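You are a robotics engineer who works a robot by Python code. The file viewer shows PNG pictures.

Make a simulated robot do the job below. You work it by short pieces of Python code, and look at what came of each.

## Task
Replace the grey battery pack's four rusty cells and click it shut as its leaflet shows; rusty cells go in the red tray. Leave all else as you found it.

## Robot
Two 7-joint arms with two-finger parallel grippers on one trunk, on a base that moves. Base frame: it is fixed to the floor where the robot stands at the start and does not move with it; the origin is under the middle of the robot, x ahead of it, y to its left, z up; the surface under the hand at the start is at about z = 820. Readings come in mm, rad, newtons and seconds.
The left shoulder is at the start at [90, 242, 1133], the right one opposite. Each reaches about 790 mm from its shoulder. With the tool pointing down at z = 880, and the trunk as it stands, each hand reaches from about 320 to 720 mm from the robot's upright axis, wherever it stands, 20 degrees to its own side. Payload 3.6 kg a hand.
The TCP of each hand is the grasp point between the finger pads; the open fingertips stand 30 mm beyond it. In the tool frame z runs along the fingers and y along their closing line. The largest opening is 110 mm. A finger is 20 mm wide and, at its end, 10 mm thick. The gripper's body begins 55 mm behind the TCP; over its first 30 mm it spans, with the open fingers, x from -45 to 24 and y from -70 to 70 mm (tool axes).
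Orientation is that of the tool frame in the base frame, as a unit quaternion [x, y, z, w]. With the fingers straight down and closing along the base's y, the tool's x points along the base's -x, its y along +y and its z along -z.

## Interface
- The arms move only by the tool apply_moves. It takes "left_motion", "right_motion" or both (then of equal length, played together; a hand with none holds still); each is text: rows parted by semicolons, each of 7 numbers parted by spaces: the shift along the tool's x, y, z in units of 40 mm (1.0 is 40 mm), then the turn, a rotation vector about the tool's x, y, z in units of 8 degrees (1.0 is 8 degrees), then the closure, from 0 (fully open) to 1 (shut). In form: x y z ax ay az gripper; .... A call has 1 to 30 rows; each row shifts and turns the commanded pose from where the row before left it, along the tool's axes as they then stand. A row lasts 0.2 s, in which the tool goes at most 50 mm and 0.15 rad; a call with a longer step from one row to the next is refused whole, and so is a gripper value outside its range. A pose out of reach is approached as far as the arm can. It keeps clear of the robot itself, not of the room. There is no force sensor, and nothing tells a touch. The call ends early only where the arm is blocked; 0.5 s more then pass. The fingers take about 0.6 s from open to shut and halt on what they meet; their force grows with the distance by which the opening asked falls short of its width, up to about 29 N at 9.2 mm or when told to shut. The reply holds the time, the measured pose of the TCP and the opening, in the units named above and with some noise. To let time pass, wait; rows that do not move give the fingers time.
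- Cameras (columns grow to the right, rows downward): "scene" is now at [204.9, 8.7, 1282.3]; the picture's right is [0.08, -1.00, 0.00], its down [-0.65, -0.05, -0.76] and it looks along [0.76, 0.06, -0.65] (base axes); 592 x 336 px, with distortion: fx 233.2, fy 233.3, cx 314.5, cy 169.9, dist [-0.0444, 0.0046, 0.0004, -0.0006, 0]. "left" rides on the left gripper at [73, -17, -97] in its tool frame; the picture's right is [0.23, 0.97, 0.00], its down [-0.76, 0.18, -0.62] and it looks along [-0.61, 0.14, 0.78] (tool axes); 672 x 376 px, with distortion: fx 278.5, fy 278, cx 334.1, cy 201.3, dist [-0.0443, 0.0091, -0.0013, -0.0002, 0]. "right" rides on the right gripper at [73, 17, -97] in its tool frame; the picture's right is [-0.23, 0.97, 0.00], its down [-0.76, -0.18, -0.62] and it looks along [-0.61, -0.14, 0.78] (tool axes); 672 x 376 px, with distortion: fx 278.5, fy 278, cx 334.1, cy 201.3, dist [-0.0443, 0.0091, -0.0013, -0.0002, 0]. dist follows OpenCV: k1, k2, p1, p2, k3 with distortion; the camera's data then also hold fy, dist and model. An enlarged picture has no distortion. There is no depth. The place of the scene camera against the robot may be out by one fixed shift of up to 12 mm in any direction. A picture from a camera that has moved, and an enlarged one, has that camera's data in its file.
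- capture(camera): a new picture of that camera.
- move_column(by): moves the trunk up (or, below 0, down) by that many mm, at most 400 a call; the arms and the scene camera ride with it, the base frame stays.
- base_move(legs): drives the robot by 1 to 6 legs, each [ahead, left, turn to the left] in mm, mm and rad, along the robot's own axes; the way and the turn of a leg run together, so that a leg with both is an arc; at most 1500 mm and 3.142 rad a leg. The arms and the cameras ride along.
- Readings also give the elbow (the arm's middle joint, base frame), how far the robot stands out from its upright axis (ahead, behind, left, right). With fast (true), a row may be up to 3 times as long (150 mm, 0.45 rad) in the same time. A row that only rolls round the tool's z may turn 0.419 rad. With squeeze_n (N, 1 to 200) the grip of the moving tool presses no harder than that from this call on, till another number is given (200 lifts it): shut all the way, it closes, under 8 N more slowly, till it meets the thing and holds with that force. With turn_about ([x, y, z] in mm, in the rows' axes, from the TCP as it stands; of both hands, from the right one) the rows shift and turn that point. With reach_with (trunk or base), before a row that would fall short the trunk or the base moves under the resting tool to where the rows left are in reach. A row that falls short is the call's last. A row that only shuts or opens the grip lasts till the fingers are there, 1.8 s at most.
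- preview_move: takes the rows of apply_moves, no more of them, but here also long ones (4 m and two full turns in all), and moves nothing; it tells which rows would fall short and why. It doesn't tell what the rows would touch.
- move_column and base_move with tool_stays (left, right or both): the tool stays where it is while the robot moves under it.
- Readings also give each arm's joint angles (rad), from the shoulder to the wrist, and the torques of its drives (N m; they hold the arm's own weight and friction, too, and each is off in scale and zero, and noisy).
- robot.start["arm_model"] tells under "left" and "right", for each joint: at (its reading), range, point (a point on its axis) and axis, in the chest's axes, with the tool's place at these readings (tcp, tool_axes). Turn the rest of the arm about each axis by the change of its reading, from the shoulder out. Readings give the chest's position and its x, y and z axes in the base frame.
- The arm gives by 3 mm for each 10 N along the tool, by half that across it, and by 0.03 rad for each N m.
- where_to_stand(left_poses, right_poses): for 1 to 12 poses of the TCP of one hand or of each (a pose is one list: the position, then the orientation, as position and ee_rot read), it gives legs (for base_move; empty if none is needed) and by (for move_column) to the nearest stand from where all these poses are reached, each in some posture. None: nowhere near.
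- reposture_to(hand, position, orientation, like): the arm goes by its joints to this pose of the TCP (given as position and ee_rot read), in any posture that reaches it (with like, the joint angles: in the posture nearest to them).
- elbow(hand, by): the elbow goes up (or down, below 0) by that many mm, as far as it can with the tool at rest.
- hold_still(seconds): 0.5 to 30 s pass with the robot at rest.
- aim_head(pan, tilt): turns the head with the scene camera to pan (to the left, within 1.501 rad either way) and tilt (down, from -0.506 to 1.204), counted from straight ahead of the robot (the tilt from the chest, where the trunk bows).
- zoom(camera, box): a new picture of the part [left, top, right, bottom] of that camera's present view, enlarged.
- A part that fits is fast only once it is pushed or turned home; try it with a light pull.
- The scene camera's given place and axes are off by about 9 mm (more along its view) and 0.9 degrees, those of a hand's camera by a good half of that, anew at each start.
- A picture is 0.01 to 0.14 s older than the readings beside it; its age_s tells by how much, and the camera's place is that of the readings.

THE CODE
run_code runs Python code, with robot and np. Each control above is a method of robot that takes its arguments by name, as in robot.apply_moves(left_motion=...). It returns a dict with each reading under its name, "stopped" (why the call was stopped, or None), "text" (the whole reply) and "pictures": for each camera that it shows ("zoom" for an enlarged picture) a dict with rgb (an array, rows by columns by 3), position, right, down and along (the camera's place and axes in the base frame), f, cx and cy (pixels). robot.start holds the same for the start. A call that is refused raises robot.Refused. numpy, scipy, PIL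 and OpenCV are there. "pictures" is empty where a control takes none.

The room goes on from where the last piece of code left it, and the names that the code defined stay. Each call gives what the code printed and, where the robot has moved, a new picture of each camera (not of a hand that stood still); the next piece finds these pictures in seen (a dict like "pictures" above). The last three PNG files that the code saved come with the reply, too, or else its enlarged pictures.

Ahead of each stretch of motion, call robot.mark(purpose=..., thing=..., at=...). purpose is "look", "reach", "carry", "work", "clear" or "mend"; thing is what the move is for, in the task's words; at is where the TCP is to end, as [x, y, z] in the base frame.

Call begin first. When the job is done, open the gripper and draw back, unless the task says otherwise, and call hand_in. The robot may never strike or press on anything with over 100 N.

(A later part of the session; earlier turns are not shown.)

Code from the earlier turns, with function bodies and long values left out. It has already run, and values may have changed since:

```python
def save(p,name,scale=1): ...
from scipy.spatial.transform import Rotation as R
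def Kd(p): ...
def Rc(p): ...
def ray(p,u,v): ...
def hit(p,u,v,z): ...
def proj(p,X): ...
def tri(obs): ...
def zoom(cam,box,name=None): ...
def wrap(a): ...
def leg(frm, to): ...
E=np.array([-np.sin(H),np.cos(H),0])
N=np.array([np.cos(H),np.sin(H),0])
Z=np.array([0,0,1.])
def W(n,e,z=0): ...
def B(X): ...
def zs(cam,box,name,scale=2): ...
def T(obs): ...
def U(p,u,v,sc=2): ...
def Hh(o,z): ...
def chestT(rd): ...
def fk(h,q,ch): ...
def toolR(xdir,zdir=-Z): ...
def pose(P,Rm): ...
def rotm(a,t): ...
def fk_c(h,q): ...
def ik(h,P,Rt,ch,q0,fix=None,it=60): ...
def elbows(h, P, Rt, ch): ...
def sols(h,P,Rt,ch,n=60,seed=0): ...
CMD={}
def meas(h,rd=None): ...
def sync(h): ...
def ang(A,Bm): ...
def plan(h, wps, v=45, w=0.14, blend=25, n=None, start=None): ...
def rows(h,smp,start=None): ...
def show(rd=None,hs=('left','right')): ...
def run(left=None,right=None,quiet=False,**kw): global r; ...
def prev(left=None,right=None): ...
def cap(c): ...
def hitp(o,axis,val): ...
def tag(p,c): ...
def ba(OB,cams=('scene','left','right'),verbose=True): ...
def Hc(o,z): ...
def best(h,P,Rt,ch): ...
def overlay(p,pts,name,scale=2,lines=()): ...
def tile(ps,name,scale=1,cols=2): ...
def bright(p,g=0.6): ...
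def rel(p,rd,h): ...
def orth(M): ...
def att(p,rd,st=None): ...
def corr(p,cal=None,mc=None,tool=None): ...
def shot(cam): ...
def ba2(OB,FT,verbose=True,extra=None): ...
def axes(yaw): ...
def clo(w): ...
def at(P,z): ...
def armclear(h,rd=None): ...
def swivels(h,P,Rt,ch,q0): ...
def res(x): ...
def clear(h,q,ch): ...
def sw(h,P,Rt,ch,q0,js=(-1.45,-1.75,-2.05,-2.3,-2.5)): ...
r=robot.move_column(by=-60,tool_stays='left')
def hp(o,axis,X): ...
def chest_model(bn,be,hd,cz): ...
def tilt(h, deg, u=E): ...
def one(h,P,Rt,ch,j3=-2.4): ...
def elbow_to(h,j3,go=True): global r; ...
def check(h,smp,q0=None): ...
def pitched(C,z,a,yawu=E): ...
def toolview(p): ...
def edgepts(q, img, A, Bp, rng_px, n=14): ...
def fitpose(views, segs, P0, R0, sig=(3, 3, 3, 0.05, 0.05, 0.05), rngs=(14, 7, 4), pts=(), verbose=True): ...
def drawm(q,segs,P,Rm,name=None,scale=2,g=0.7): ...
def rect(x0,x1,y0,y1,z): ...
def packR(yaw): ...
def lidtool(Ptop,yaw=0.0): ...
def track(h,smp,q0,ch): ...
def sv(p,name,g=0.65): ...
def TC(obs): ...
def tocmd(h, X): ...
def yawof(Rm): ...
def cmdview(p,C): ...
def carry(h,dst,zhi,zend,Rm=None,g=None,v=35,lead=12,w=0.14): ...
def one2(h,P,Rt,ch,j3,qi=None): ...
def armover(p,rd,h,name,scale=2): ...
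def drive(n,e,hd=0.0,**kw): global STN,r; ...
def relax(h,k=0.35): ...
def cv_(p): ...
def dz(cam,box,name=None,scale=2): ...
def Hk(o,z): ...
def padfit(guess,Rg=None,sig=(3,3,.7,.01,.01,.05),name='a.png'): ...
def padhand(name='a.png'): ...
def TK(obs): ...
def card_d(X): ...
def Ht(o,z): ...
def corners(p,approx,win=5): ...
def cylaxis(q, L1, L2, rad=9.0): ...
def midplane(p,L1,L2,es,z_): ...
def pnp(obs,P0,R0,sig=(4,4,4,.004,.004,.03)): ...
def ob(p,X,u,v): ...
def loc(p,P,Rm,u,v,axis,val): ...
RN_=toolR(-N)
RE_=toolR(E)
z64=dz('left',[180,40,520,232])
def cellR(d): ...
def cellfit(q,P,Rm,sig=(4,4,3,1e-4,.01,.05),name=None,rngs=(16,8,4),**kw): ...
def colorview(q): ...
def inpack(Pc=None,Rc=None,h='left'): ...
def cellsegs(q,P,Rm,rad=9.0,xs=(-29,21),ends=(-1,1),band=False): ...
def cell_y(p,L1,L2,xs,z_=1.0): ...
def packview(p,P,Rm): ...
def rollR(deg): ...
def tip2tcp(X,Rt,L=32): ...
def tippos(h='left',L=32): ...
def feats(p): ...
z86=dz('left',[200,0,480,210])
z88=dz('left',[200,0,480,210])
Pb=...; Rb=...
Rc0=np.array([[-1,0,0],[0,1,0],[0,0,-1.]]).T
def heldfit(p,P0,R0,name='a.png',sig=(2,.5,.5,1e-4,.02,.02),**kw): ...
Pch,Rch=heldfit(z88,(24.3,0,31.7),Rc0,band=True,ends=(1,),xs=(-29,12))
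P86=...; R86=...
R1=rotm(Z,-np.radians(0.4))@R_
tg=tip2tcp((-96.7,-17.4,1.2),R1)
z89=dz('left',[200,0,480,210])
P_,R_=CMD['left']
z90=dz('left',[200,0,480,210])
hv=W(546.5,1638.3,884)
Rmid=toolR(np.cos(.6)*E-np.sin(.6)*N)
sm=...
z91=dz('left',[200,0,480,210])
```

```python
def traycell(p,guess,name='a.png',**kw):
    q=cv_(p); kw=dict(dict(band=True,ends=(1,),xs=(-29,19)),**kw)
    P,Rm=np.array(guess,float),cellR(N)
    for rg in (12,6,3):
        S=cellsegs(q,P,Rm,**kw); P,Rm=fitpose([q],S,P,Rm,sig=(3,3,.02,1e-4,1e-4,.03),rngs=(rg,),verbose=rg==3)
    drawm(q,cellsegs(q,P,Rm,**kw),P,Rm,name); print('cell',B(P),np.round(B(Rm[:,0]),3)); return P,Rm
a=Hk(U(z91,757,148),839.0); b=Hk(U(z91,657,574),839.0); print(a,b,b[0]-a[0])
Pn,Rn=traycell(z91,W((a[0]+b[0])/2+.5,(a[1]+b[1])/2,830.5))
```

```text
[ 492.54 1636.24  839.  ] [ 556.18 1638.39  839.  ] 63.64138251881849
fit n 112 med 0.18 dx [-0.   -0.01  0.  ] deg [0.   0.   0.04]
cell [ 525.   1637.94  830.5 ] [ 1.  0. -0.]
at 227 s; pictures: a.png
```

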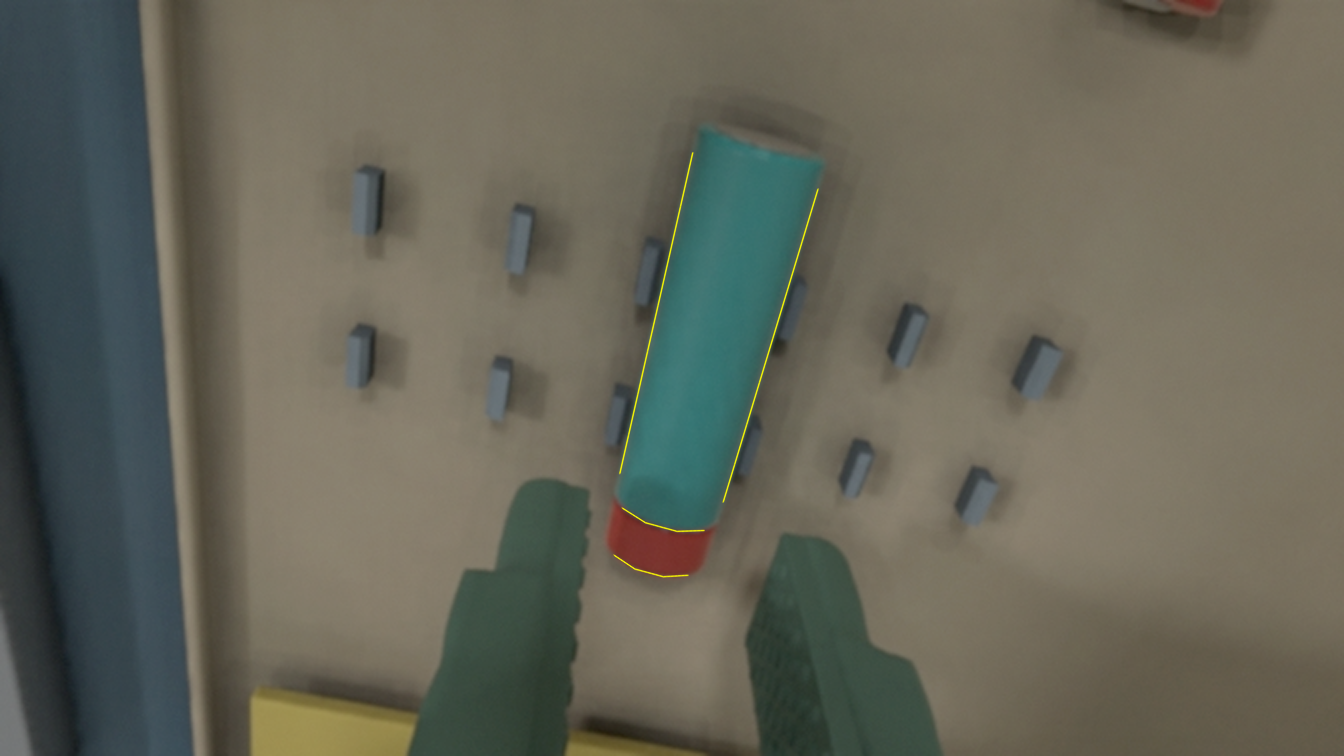

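```python
gp=at(Pn+24.0*Rn[:,0],860.0); Rg=toolR(-Rn[:,0])
run(left=plan('left',[(at(gp,872),Rg),(gp,Rg)],v=10,blend=3)+[(gp,Rg,clo(28)),(gp,Rg,1.0)],squeeze_n=22)
z92=dz('left',[200,0,480,210]); sv(z92,'b.png')
if 16.5<r['left_gripper_width']<18.5:
    RPE=toolR(Rb[:,0]); dst=tip2tcp((-96.3,17.3,1),RPE)
    robot.mark(purpose='carry',thing='new cell into the right-front slot',at=list(map(float,dst)))
    sm=plan('left',[(at(gp,885),),(W(565,1610,930),),(W(600,1470,935),Rmid),(at(dst,932)+25*E+5*N,RPE),(at(dst,905),RPE)],v=38,blend=28)
    q=check('left',sm)
    run(left=sm); print(armclear('left'))
    z93=dz('left',[200,0,480,210]); sv(z93,'a.png')
```

```text
t 228.5 stopped None base [  39.45 1182.77] 0.0 chest [ 120.85 1186.59 1104.3 ]
  left [ 549.13 1639.21  861.5 ] err [0.13 1.2  1.5 ] 0.003 w 17.3 el [ 277.12 1708.44 1130.9 ] q [ 2.12  1.19 -2.15  1.59  2.14 -1.53  0.81] tq [10.69 -3.51  7.93 -0.51 -0.04  0.04 -0.09]
left rows 17 min card gap 16 at row 16 max elbow e 1708 end elbow [ 444.6  1488.5  1141.54] end q [ 1.97  0.29 -1.82  1.5   2.25 -1.65  0.08] min lim 0.42
t 232.3 stopped None base [  39.45 1182.77] 0.0 chest [ 121.97 1186.16 1105.8 ]
  left [ 579.93 1236.9   903.7 ] err [ 0.54 -0.26 -1.3 ] 0.006 w 17.3 el [ 446.79 1490.21 1145.2 ] q [ 1.97  0.29 -1.83  1.51  2.24 -1.64  0.09] tq [15.15  0.53  8.4  -0.61  0.13 -0.06 -0.15]
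17
at 232 s; pictures: scene, left, b.png, a.png
```

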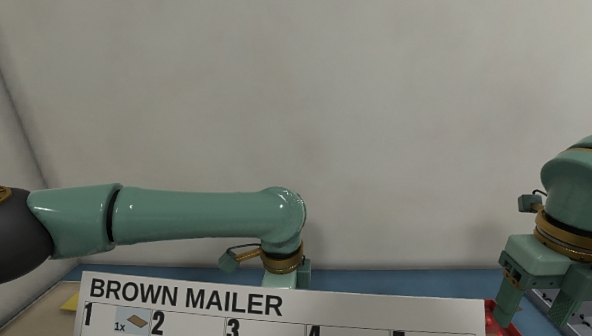

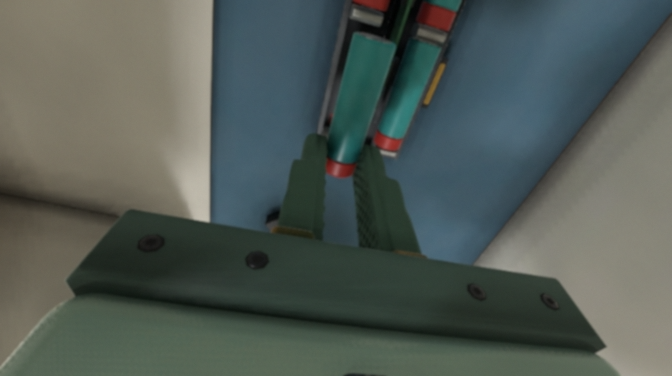

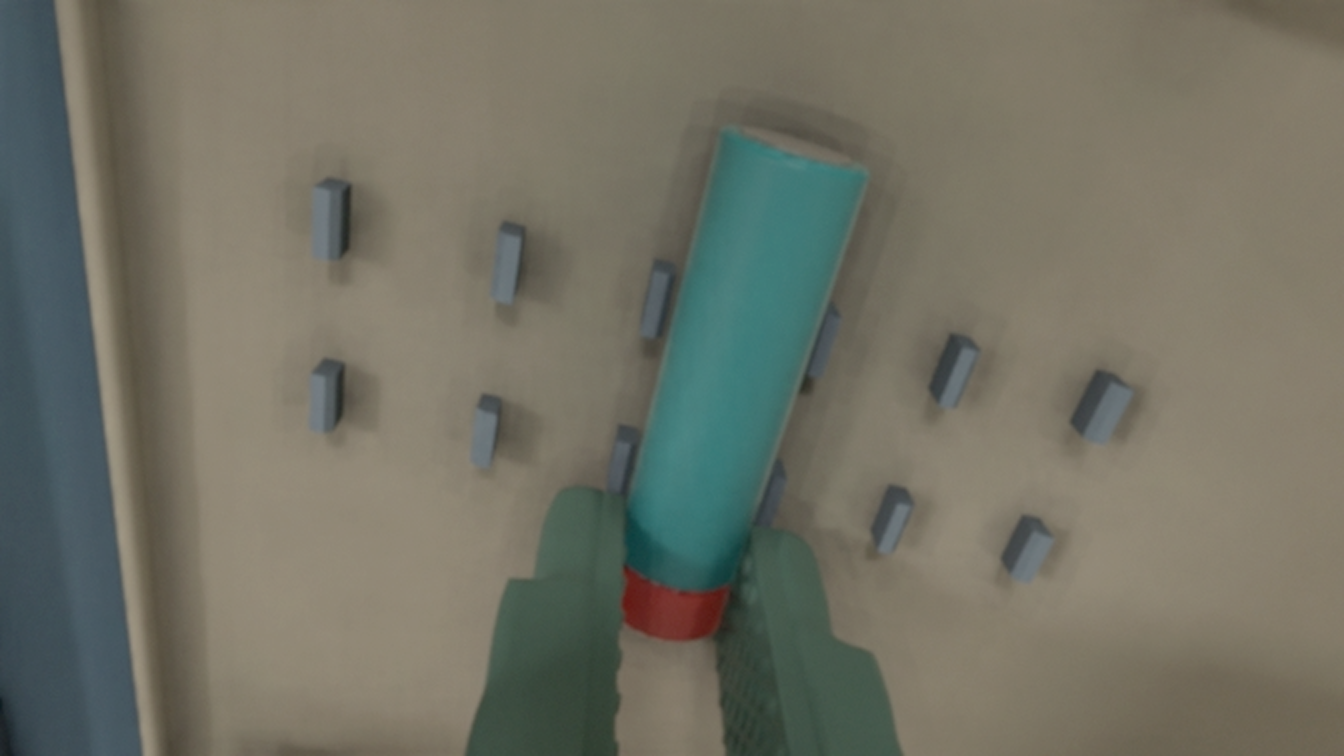

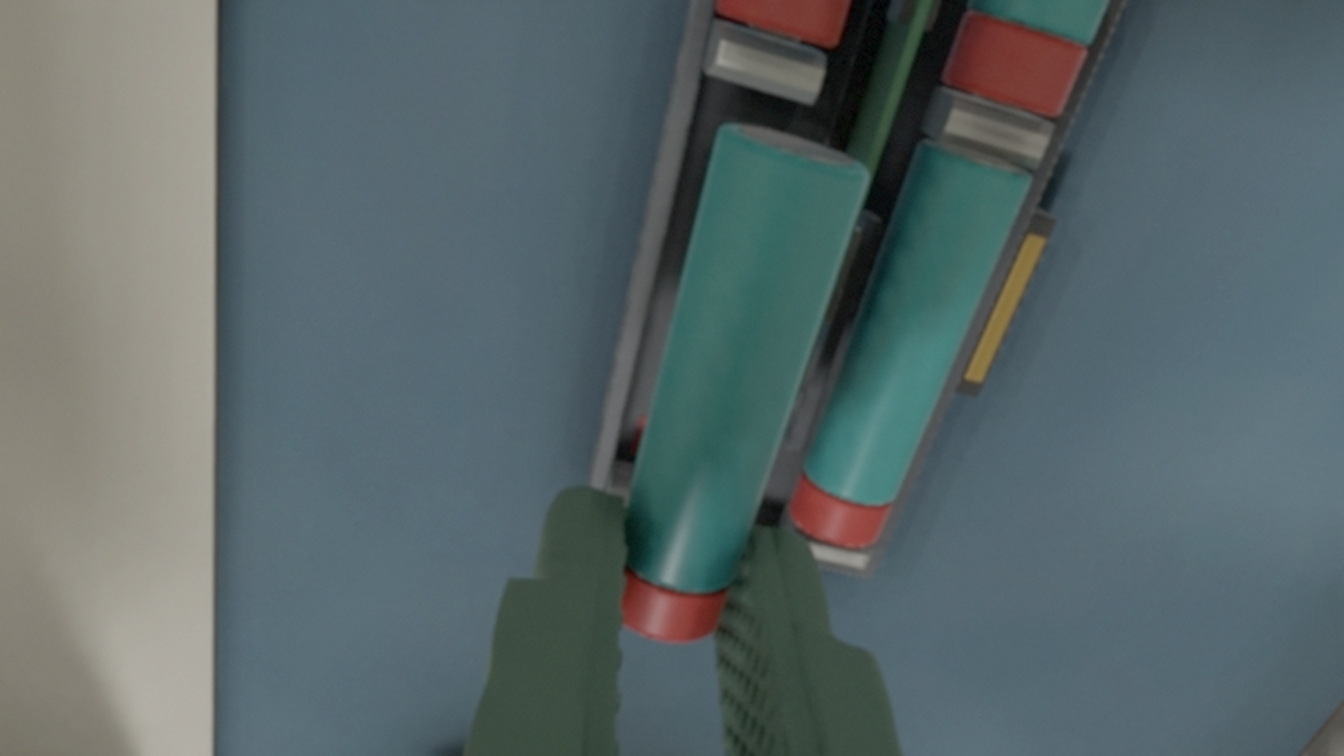

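```python
elbow_to('left',-2.42)
P_,R_=CMD['left']
sm=plan('left',[(at(P_,880),)],v=13); check('left',sm)
run(left=sm); print(armclear('left'))
z94=dz('left',[200,0,480,210]); sv(z94,'a.png')
```

```text
left elbow by 102 [ 2.36  0.05 -2.42  1.51  2.64 -1.1  -0.34] (np.float64(66.36035229944486), array([ 418.78, 1423.93, 1244.4 ]))
t 233.6 stopped None base [  39.45 1182.77] 0.0 chest [ 121.93 1185.84 1105.  ]
  left [ 579.57 1237.3   904.  ] err [ 0.18  0.14 -1.  ] 0.002 w 17.3 el [ 421.35 1427.09 1242.  ] q [ 2.35  0.06 -2.4   1.51  2.62 -1.12 -0.33] tq [14.9   2.6   5.47 -3.36 -0.05 -0.09 -0.17]
clear 66
left rows 2 min card gap 52 at row 1 max elbow e 1438 end elbow [ 432.13 1438.34 1214.11] end q [ 2.25  0.1  -2.33  1.5   2.48 -1.15 -0.24] min lim 0.21
t 234.6 stopped None base [  39.45 1182.77] 0.0 chest [ 123.58 1186.04 1102.2 ]
  left [ 580.92 1236.2   879.3 ] err [ 1.53 -0.96 -0.7 ] 0.003 w 17.3 el [ 433.   1436.23 1218.8 ] q [ 2.27  0.1  -2.34  1.51  2.5  -1.14 -0.25] tq [14.87  2.1   6.04 -2.72  0.13 -0.08 -0.15]
53
at 235 s; pictures: scene, left, a.png
```

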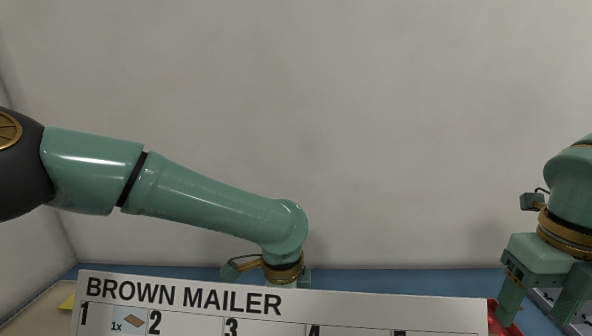

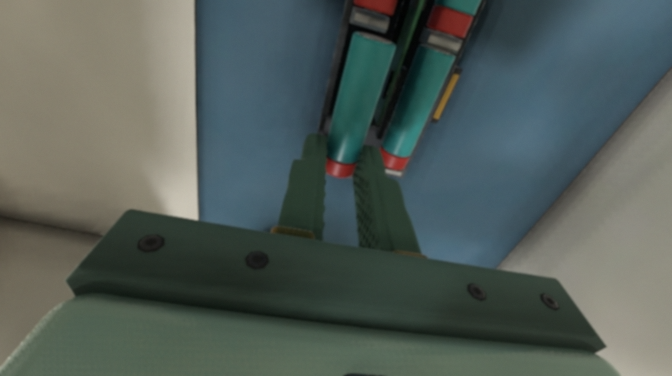

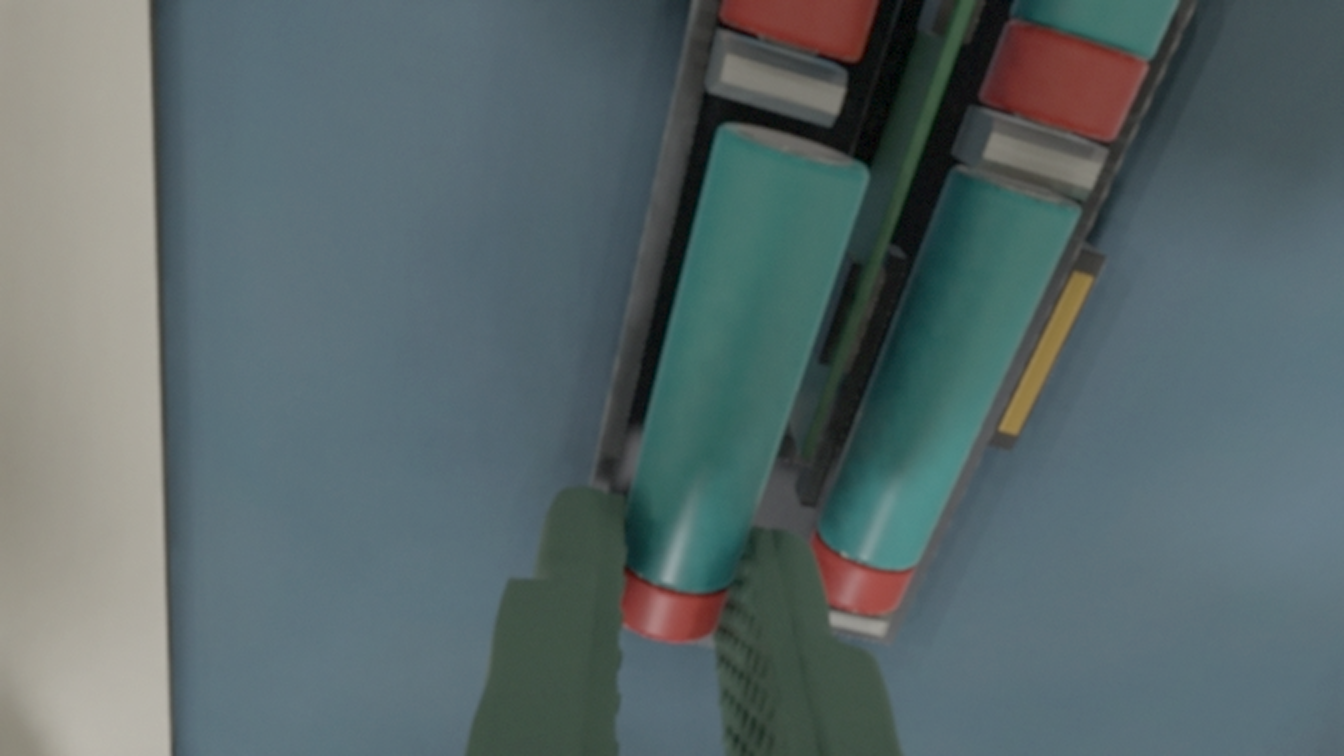

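```python
Pb,Rb=pnp([ob(z94,(-36.2,25.2,5),724,63),ob(z94,(-36.2,10.3,5),842,92),ob(z94,(-36.2,-10.3,5),988,141),ob(z94,(-36.2,-25.2,5),1099,169),ob(z94,(-108.4,-25.2,5),885,629),ob(z94,(-113.9,-29.7,0),894,644)],Pb,Rb,sig=(4,4,4,.004,.004,.01))
print('tips',tippos())
a=Ht(U(z94,793,153),22.5); b=Ht(U(z94,670,640),22.2); print(a,b); xc=(a[0]+b[0]-1)/2; print(xc)
R1=toolR(Rb[:,0]); print(np.degrees(yawof(R1)),np.degrees(yawof(CMD['left'][1])))
tg=tip2tcp((-72.3-xc,17.3,0.8),R1); print(B(tg-CMD['left'][0]))
```

```text
pnp [ 597.89 1334.91  830.84] yaw 1.25 tilt [-0.   -0.01] res [ 0.2 -0.9 -1.4  1.4  1.9 -0.8 -0.6  0.8  1.  -0.  -0.2 -0. ]
tips [-98.16  16.24  17.05]
[56.82 -0.9  22.5 ] [-7.63  1.43 22.2 ]
24.097253340530635
1.2517661058995717 1.1765530126291321
[ -0.91   1.75 -16.26]
at 235 s; pictures: none, as the robot has not moved
```

```python
sm=plan('left',[(tg+12.5*Z,R1),(tg,R1)],v=5,blend=1); check('left',sm)
run(left=sm); print(armclear('left'))
z95=dz('left',[200,0,480,210]); sv(z95,'a.png')
```

```text
left rows 5 min card gap 38 at row 4 max elbow e 1452 end elbow [ 440.7  1452.21 1189.81] end q [ 2.18  0.15 -2.25  1.51  2.37 -1.2  -0.16] min lim 0.25
t 235.9 stopped None base [  39.45 1182.77] 0.0 chest [ 122.69 1186.03 1099.4 ]
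  left [ 579.11 1238.41  866.8 ] err [ 0.63 -0.5   3.06] 0.002 w 17.3 el [ 441.55 1456.2  1190.6 ] q [ 2.17  0.17 -2.23  1.51  2.36 -1.23 -0.15] tq [13.73  2.91  4.63 -1.86 -0.2  -0.51 -0.01]
37
at 236 s; pictures: scene, left, a.png
```

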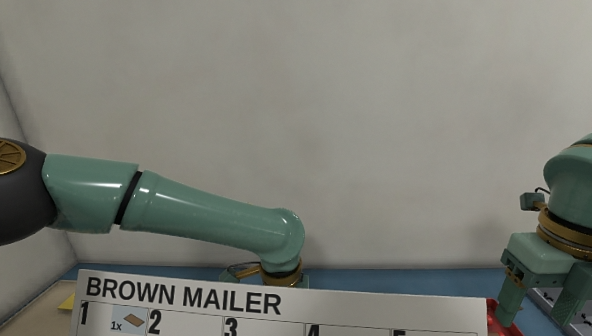

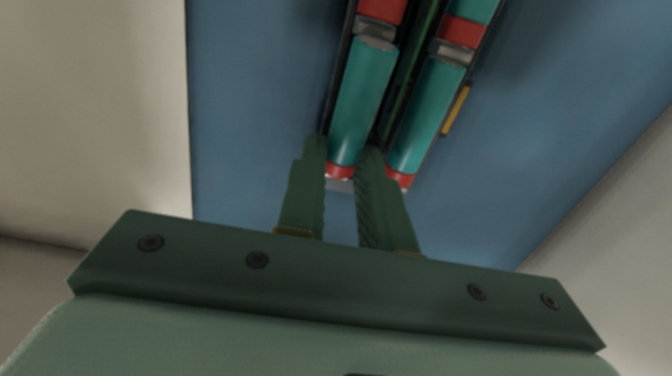

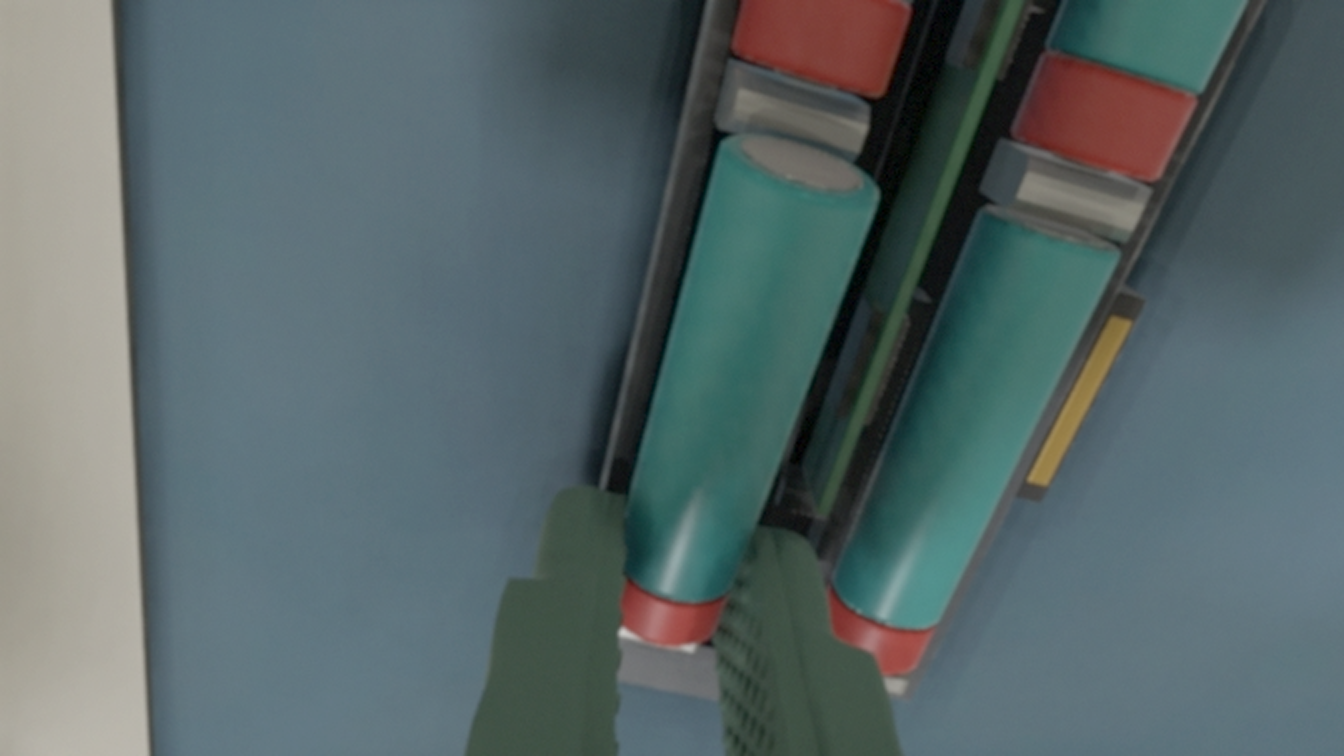

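```python
P95,R95=pnp([ob(z95,(-36.2,25.2,5),736,97),ob(z95,(-36.2,10.3,5),863,130),ob(z95,(-36.2,-10.3,5),1022,183),ob(z95,(-36.2,-25.2,5),1141,214),ob(z95,(-108.4,-25.2,5),906,687),ob(z95,(-108.4,10.3,5),696,646)],Pb,Rb,sig=(4,4,4,.004,.004,.01))
P_,R_=CMD['left']; print('tips',R95.T@(P_+32*R_[:,2]-P95))
z96=dz('left',[310,5,440,78]); sv(z96,'a.png',0.6)
z97=dz('left',[290,135,410,202]); sv(z97,'b.png',0.6)
for pit in (0,.1,.2):
    Rt=Rc0@R.from_rotvec([0,0,0]).as_matrix(); Rt=rotm(np.array([0,1.,0]),pit)@Rc0
    P,Rm=cellfit(toolview(z95),np.array([24,0,30.7-24*pit]),Rt,rngs=(12,6,3),sig=(2,.5,2,1e-4,.1,.02),band=True,ends=(1,-1),xs=(-29,12),rad=9.1,name='c.png'); print(P,np.round(Rm[:,0],3))
```

```text
pnp [ 598.2  1334.45  828.91] yaw 1.35 tilt [ 0.01 -0.03] res [ 0.3  0.  -0.8  1.5  2.1 -1.2 -0.3 -0.2 -0.5  0.6  0.2 -0.3]
tips [-95.98  17.45   2.78]
fit n 145 med 0.31 dx [ 0.03 -0.   -0.07] deg [-0.   -0.13 -0.06]
[24.06 -0.08 24.99] [-0.99 -0.    0.15]
fit n 146 med 0.3 dx [ 0.04  0.01 -0.11] deg [-0.   -0.19 -0.05]
[24.06 -0.07 25.03] [-0.99 -0.    0.15]
fit n 146 med 0.31 dx [ 0.04  0.01 -0.11] deg [-0.   -0.19 -0.05]
[24.06 -0.07 25.03] [-0.99 -0.    0.15]
at 236 s; pictures: a.png, b.png, c.png
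```

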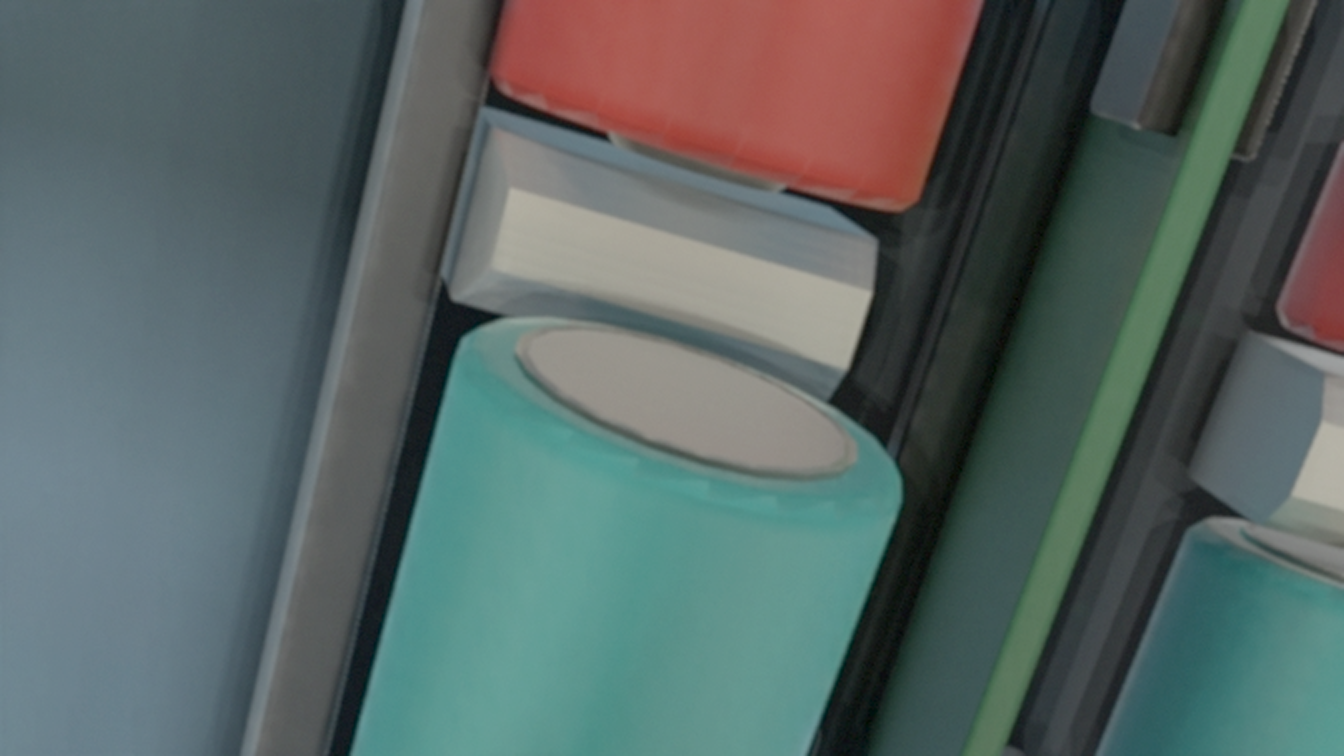

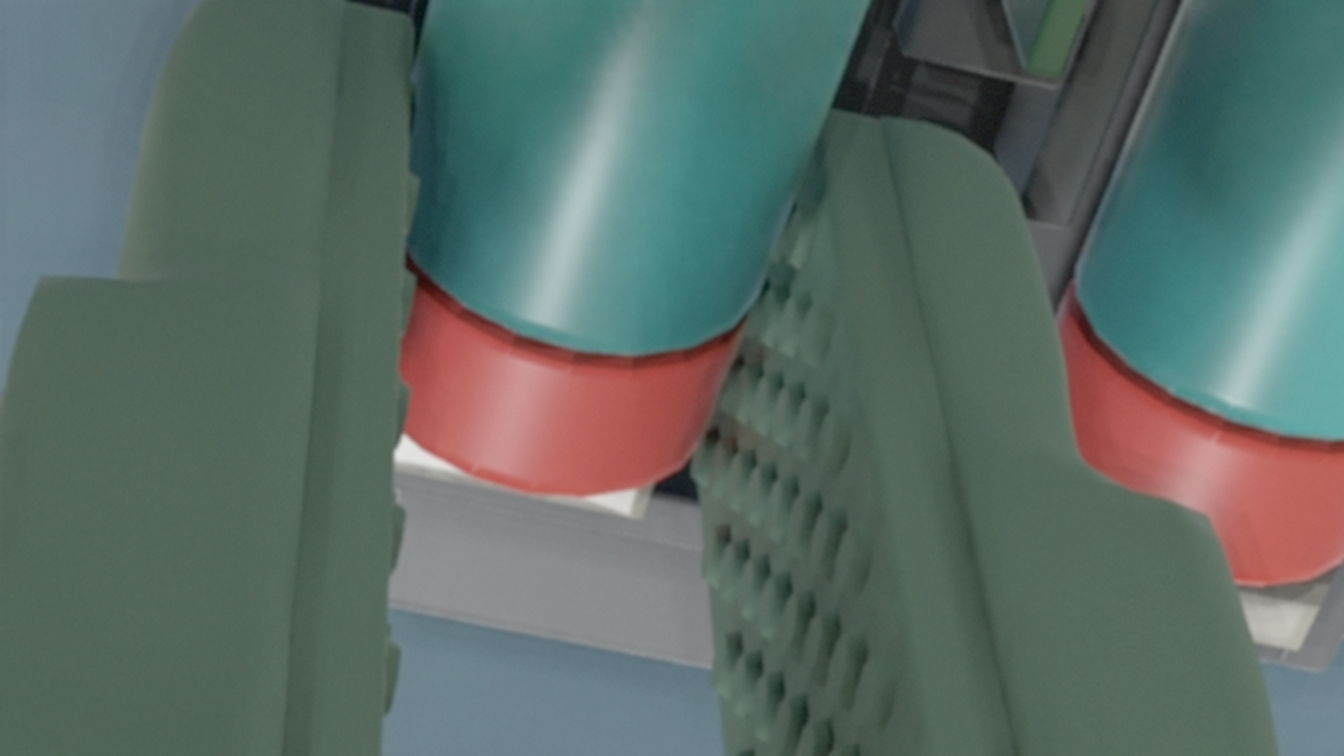

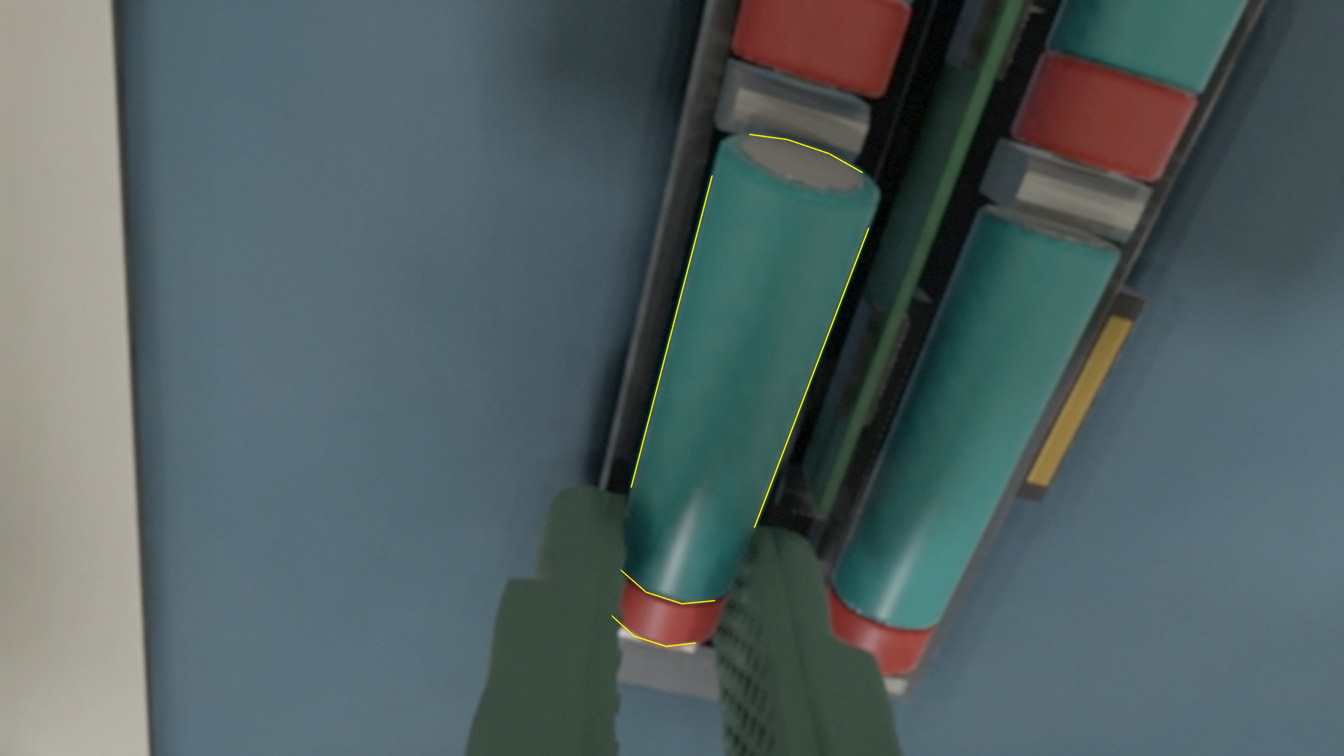

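```python
P_,R_=CMD['left']
robot.mark(purpose='mend',thing='new cell caught on its contact',at=list(map(float,P_)))
piv=P_+R_@np.array([0,0,30.]); sh=-1.4*Rb[:,0]
def pitchR(R_,deg): return R_@R.from_rotvec([0,-np.radians(deg),0]).as_matrix()
R8=pitchR(R_,8); print(B(R8[:,0]),B(R8[:,2]))
sm=[(P_+sh+1.0*Z,R_,1.0)]
for f in (.35,.7,1.0):
    Rt=pitchR(R_,8*f); sm.append((piv+sh+1.0*Z-Rt@np.array([0,0,30.]),Rt,1.0))
check('left',sm)
assert R8[2,0]<0
run(left=sm); print(armclear('left'))
z98=dz('left',[200,0,480,210]); sv(z98,'a.png')
```

```text
[ 0.02  0.99 -0.14] [-0.   -0.14 -0.99]
left rows 4 min card gap 27 at row 3 max elbow e 1490 end elbow [ 438.75 1489.54 1172.38] end q [ 2.12  0.28 -2.16  1.56  2.31 -1.14 -0.21] min lim 0.35
t 237.0 stopped None base [  39.45 1182.77] 0.0 chest [ 120.49 1186.76 1106.7 ]
  left [ 578.38 1242.43  866.5 ] err [-0.16  0.74  2.05] 0.007 w 17.3 el [ 438.62 1492.61 1171.4 ] q [ 2.08  0.29 -2.12  1.56  2.27 -1.18 -0.18] tq [15.22  0.51  7.91 -0.9   0.12  0.16 -0.12]
25
at 237 s; pictures: scene, left, a.png
```

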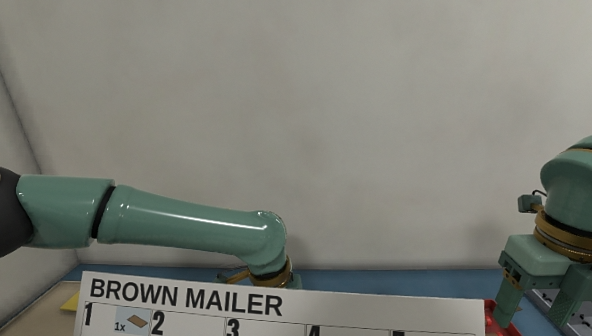

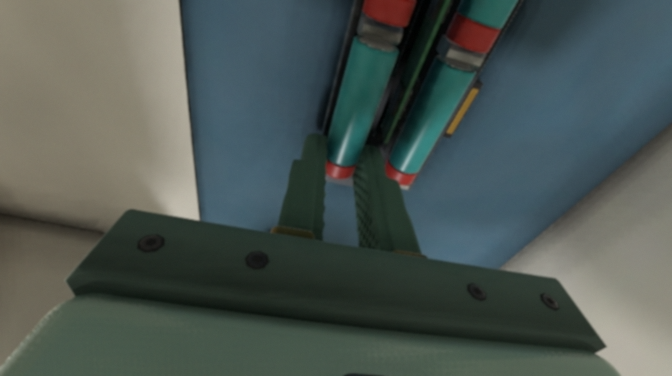

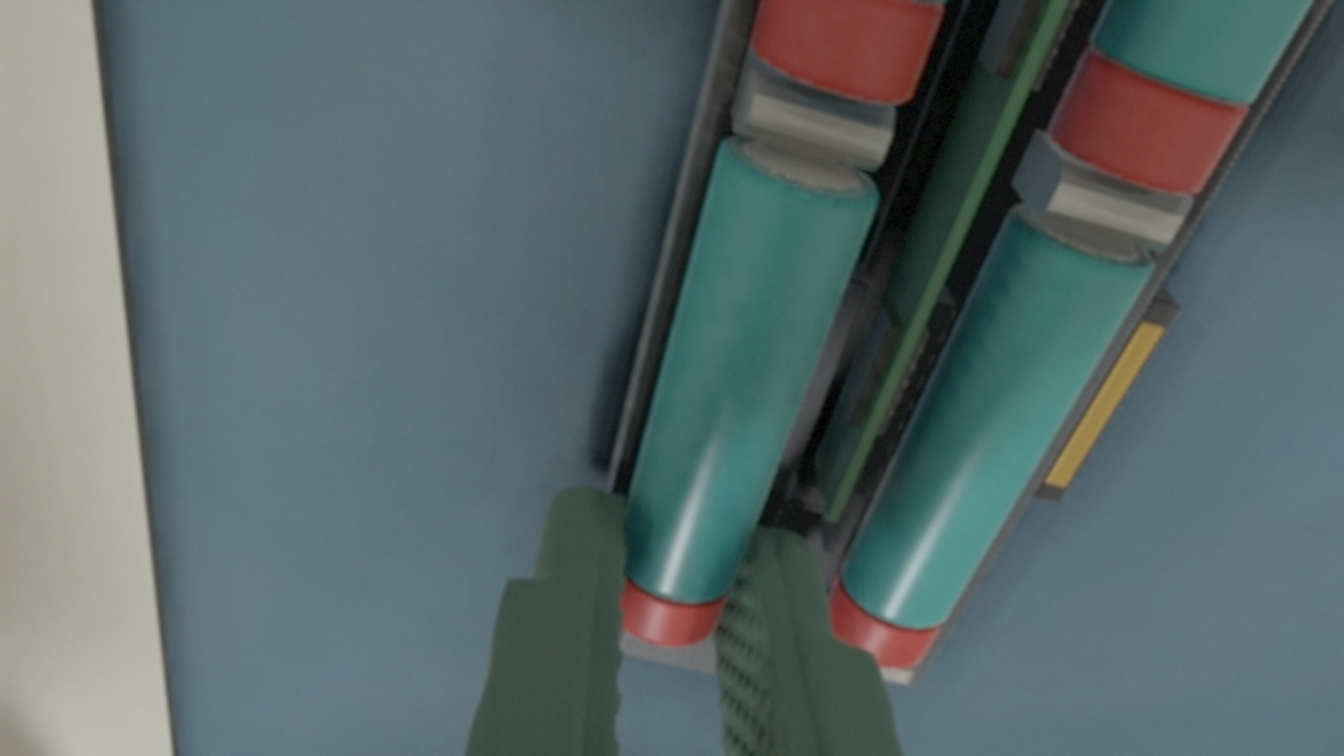

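```python
P_,R_=CMD['left']; P1=P_-1.8*Z
robot.mark(purpose='carry',thing='new cell into the right-front slot',at=list(map(float,P1)))
run(left=[(P1,R_,1.0),(P1,R_,clo(22.5))],quiet=True)
robot.mark(purpose='clear',thing='new cell in the right-front slot',at=list(map(float,P1+22*Z)))
sm=[(P1+5*Z,R_,clo(22.5)),(P1+22*Z,R_,clo(22.5))]
run(left=sm)
z99=dz('left',[200,0,480,210]); sv(z99,'a.png')
print([Hk(U(z64,*o),838) for o in [(205,295)]], Hk(U(z91,1175,5),830))
p=seen['left'] if False else None
```

```text
t 238.5 stopped None base [  39.45 1182.77] 0.0 chest [ 120.31 1186.63 1106.7 ]
  left [ 577.88 1243.    883.7 ] err [-0.66  1.31 -0.95] 0.006 w 22.0 el [ 432.37 1495.08 1181.  ] q [ 2.11  0.3  -2.1   1.57  2.3  -1.22 -0.17] tq [14.98  0.47  7.44 -1.61  0.16 -0.01 -0.13]
[array([ 465.95, 1600.07,  838.  ])] [ 466.1  1684.39  830.  ]
at 239 s; pictures: scene, left, a.png
```

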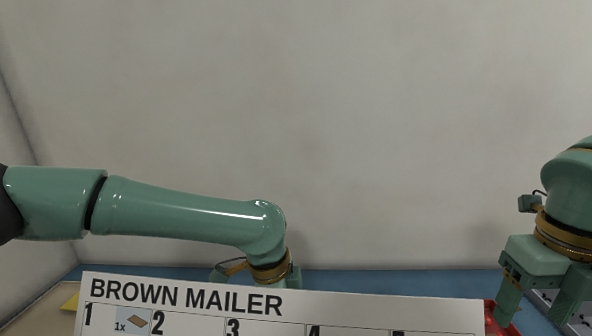

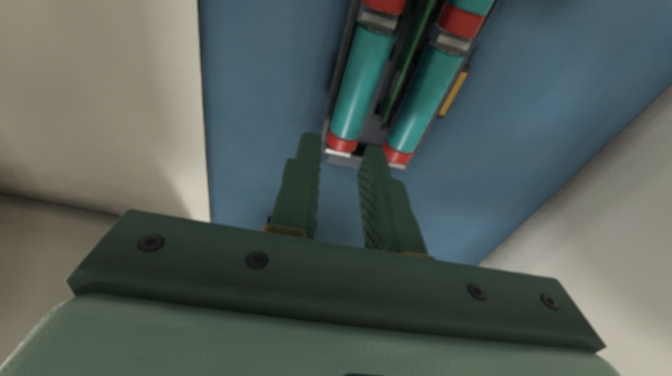

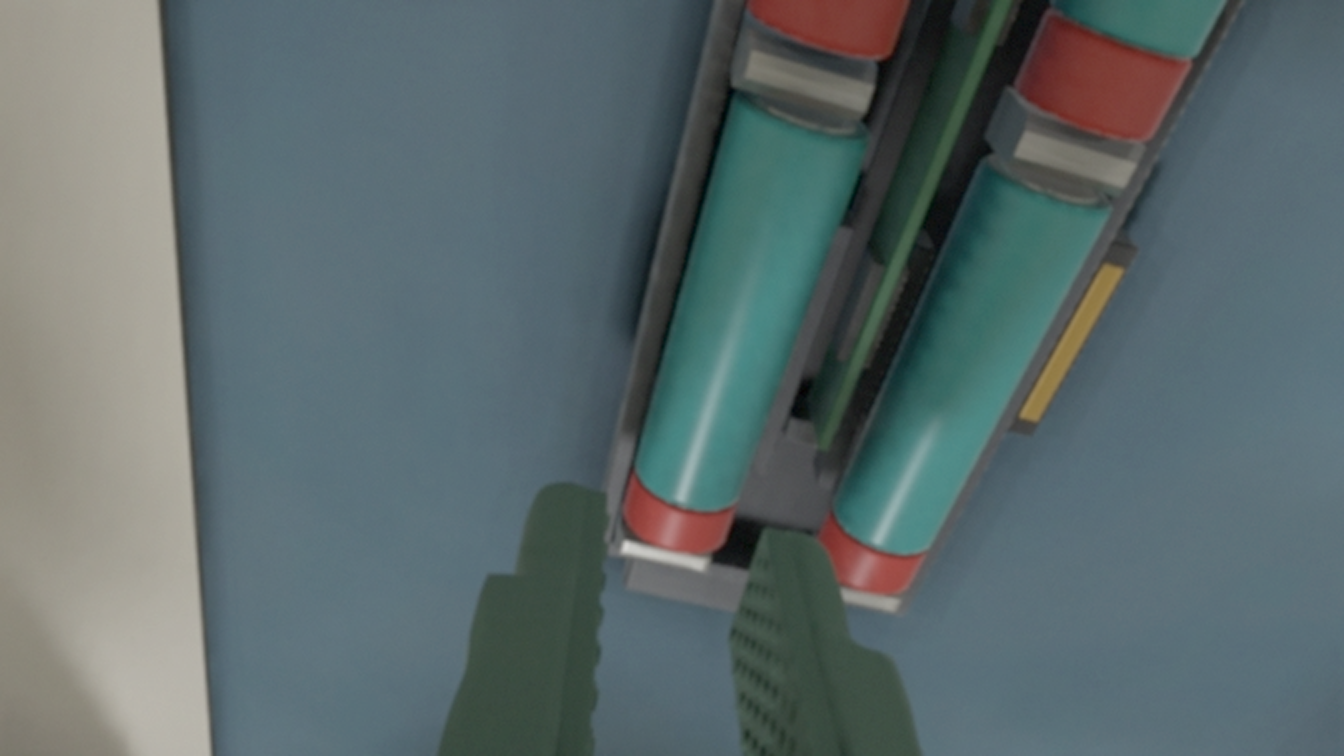

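```python
def go(h,sm,mingap=15,maxe=1745,**kw):
    ch=chestT(r); qs=track(h,sm,r[h+'_joint angles'],ch); cs=[clear(h,q,ch) for q in qs]
    g=min(c[0] for c in cs); e_=max(c[1][1] for c in cs); print('rows',len(sm),'gap',round(g),'elbow e',round(e_))
    assert g>=mingap and e_<=maxe,'too close'
    run(**{h:sm},**kw); print('clear',armclear(h))
P_,R_=CMD['left']; hv=W(412,1597,884)
robot.mark(purpose='reach',thing='new cell',at=list(map(float,at(hv,860))))
sm=plan('left',[(W(585,1280,930),RE_,clo(26)),(W(590,1480,935),Rmid,clo(28)),(W(510,1590,935),toolR(np.cos(1.2)*E-np.sin(1.2)*N)),(at(hv,915)+5*N,RN_,clo(28)),(hv,RN_,clo(28))],v=42,blend=30)
go('left',sm)
z100=dz('left',[200,30,480,240]); sv(z100,'a.png')
```

```text
rows 15 gap 45 elbow e 1741
t 242.7 stopped None base [  39.45 1182.77] 0.0 chest [ 121.34 1186.46 1103.3 ]
  left [ 411.88 1596.66  883.7 ] err [-0.12 -0.34 -0.3 ] 0.008 w 27.5 el [ 158.63 1737.24 1090.7 ] q [ 2.39  1.61 -2.23  2.22  2.09 -1.84  1.21] tq [ 5.13 -6.47  7.44  0.77  0.03  0.05 -0.16]
clear 118
at 243 s; pictures: scene, left, a.png
```

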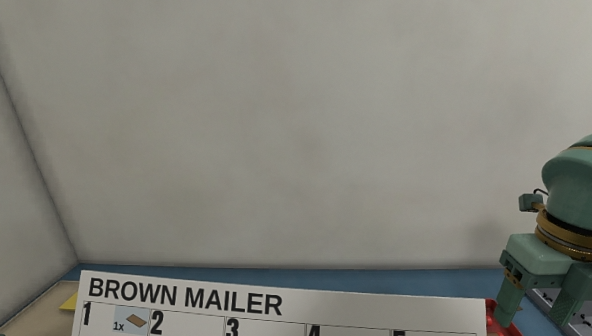

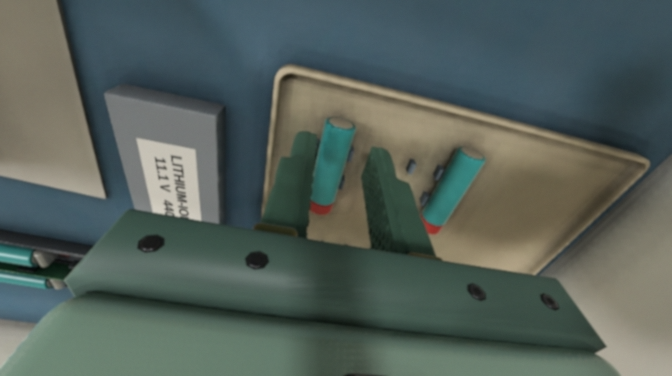

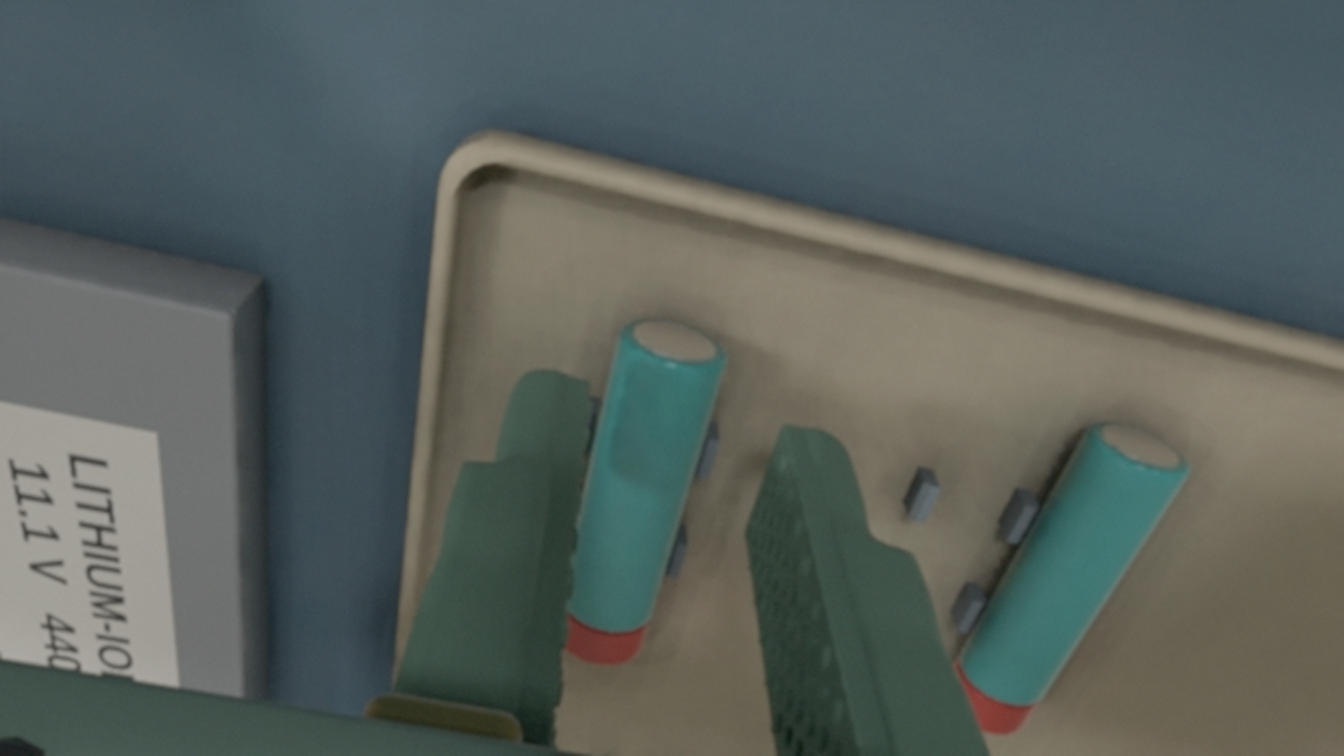

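```python
a=Hk(U(z100,674,341),831.0); b=Hk(U(z100,602,662),839.3); print(a,b,b[0]-a[0])
Pn,Rn=traycell(z100,W(a[0]+32.5,a[1],831),xs=(-29,-2),ends=(-1,1),band=False)
a2=Hk(U(z100,1139,446),831.0); b2=Hk(U(z100,1000,732),839.3); print(a2,b2)
Pn4,Rn4=traycell(z100,W(a2[0]+32.5,a2[1],831),ends=(-1,),band=False,name='b.png')
```

```text
[ 403.   1595.49  831.  ] [ 466.09 1596.87  839.3 ] 63.091737398907014
fit n 111 med 0.6 dx [-0.01 -0.   -0.01] deg [-0.  0.  0.]
cell [ 435.79 1595.69  830.97] [ 1.    0.01 -0.  ]
[ 402.75 1679.24  831.  ] [ 465.87 1680.95  839.3 ]
fit n 59 med 0.88 dx [ 0.11 -0.04  0.  ] deg [ 0.   -0.   -0.08]
cell [ 440.01 1679.72  831.  ] [1. 0. 0.]
at 243 s; pictures: a.png, b.png
```

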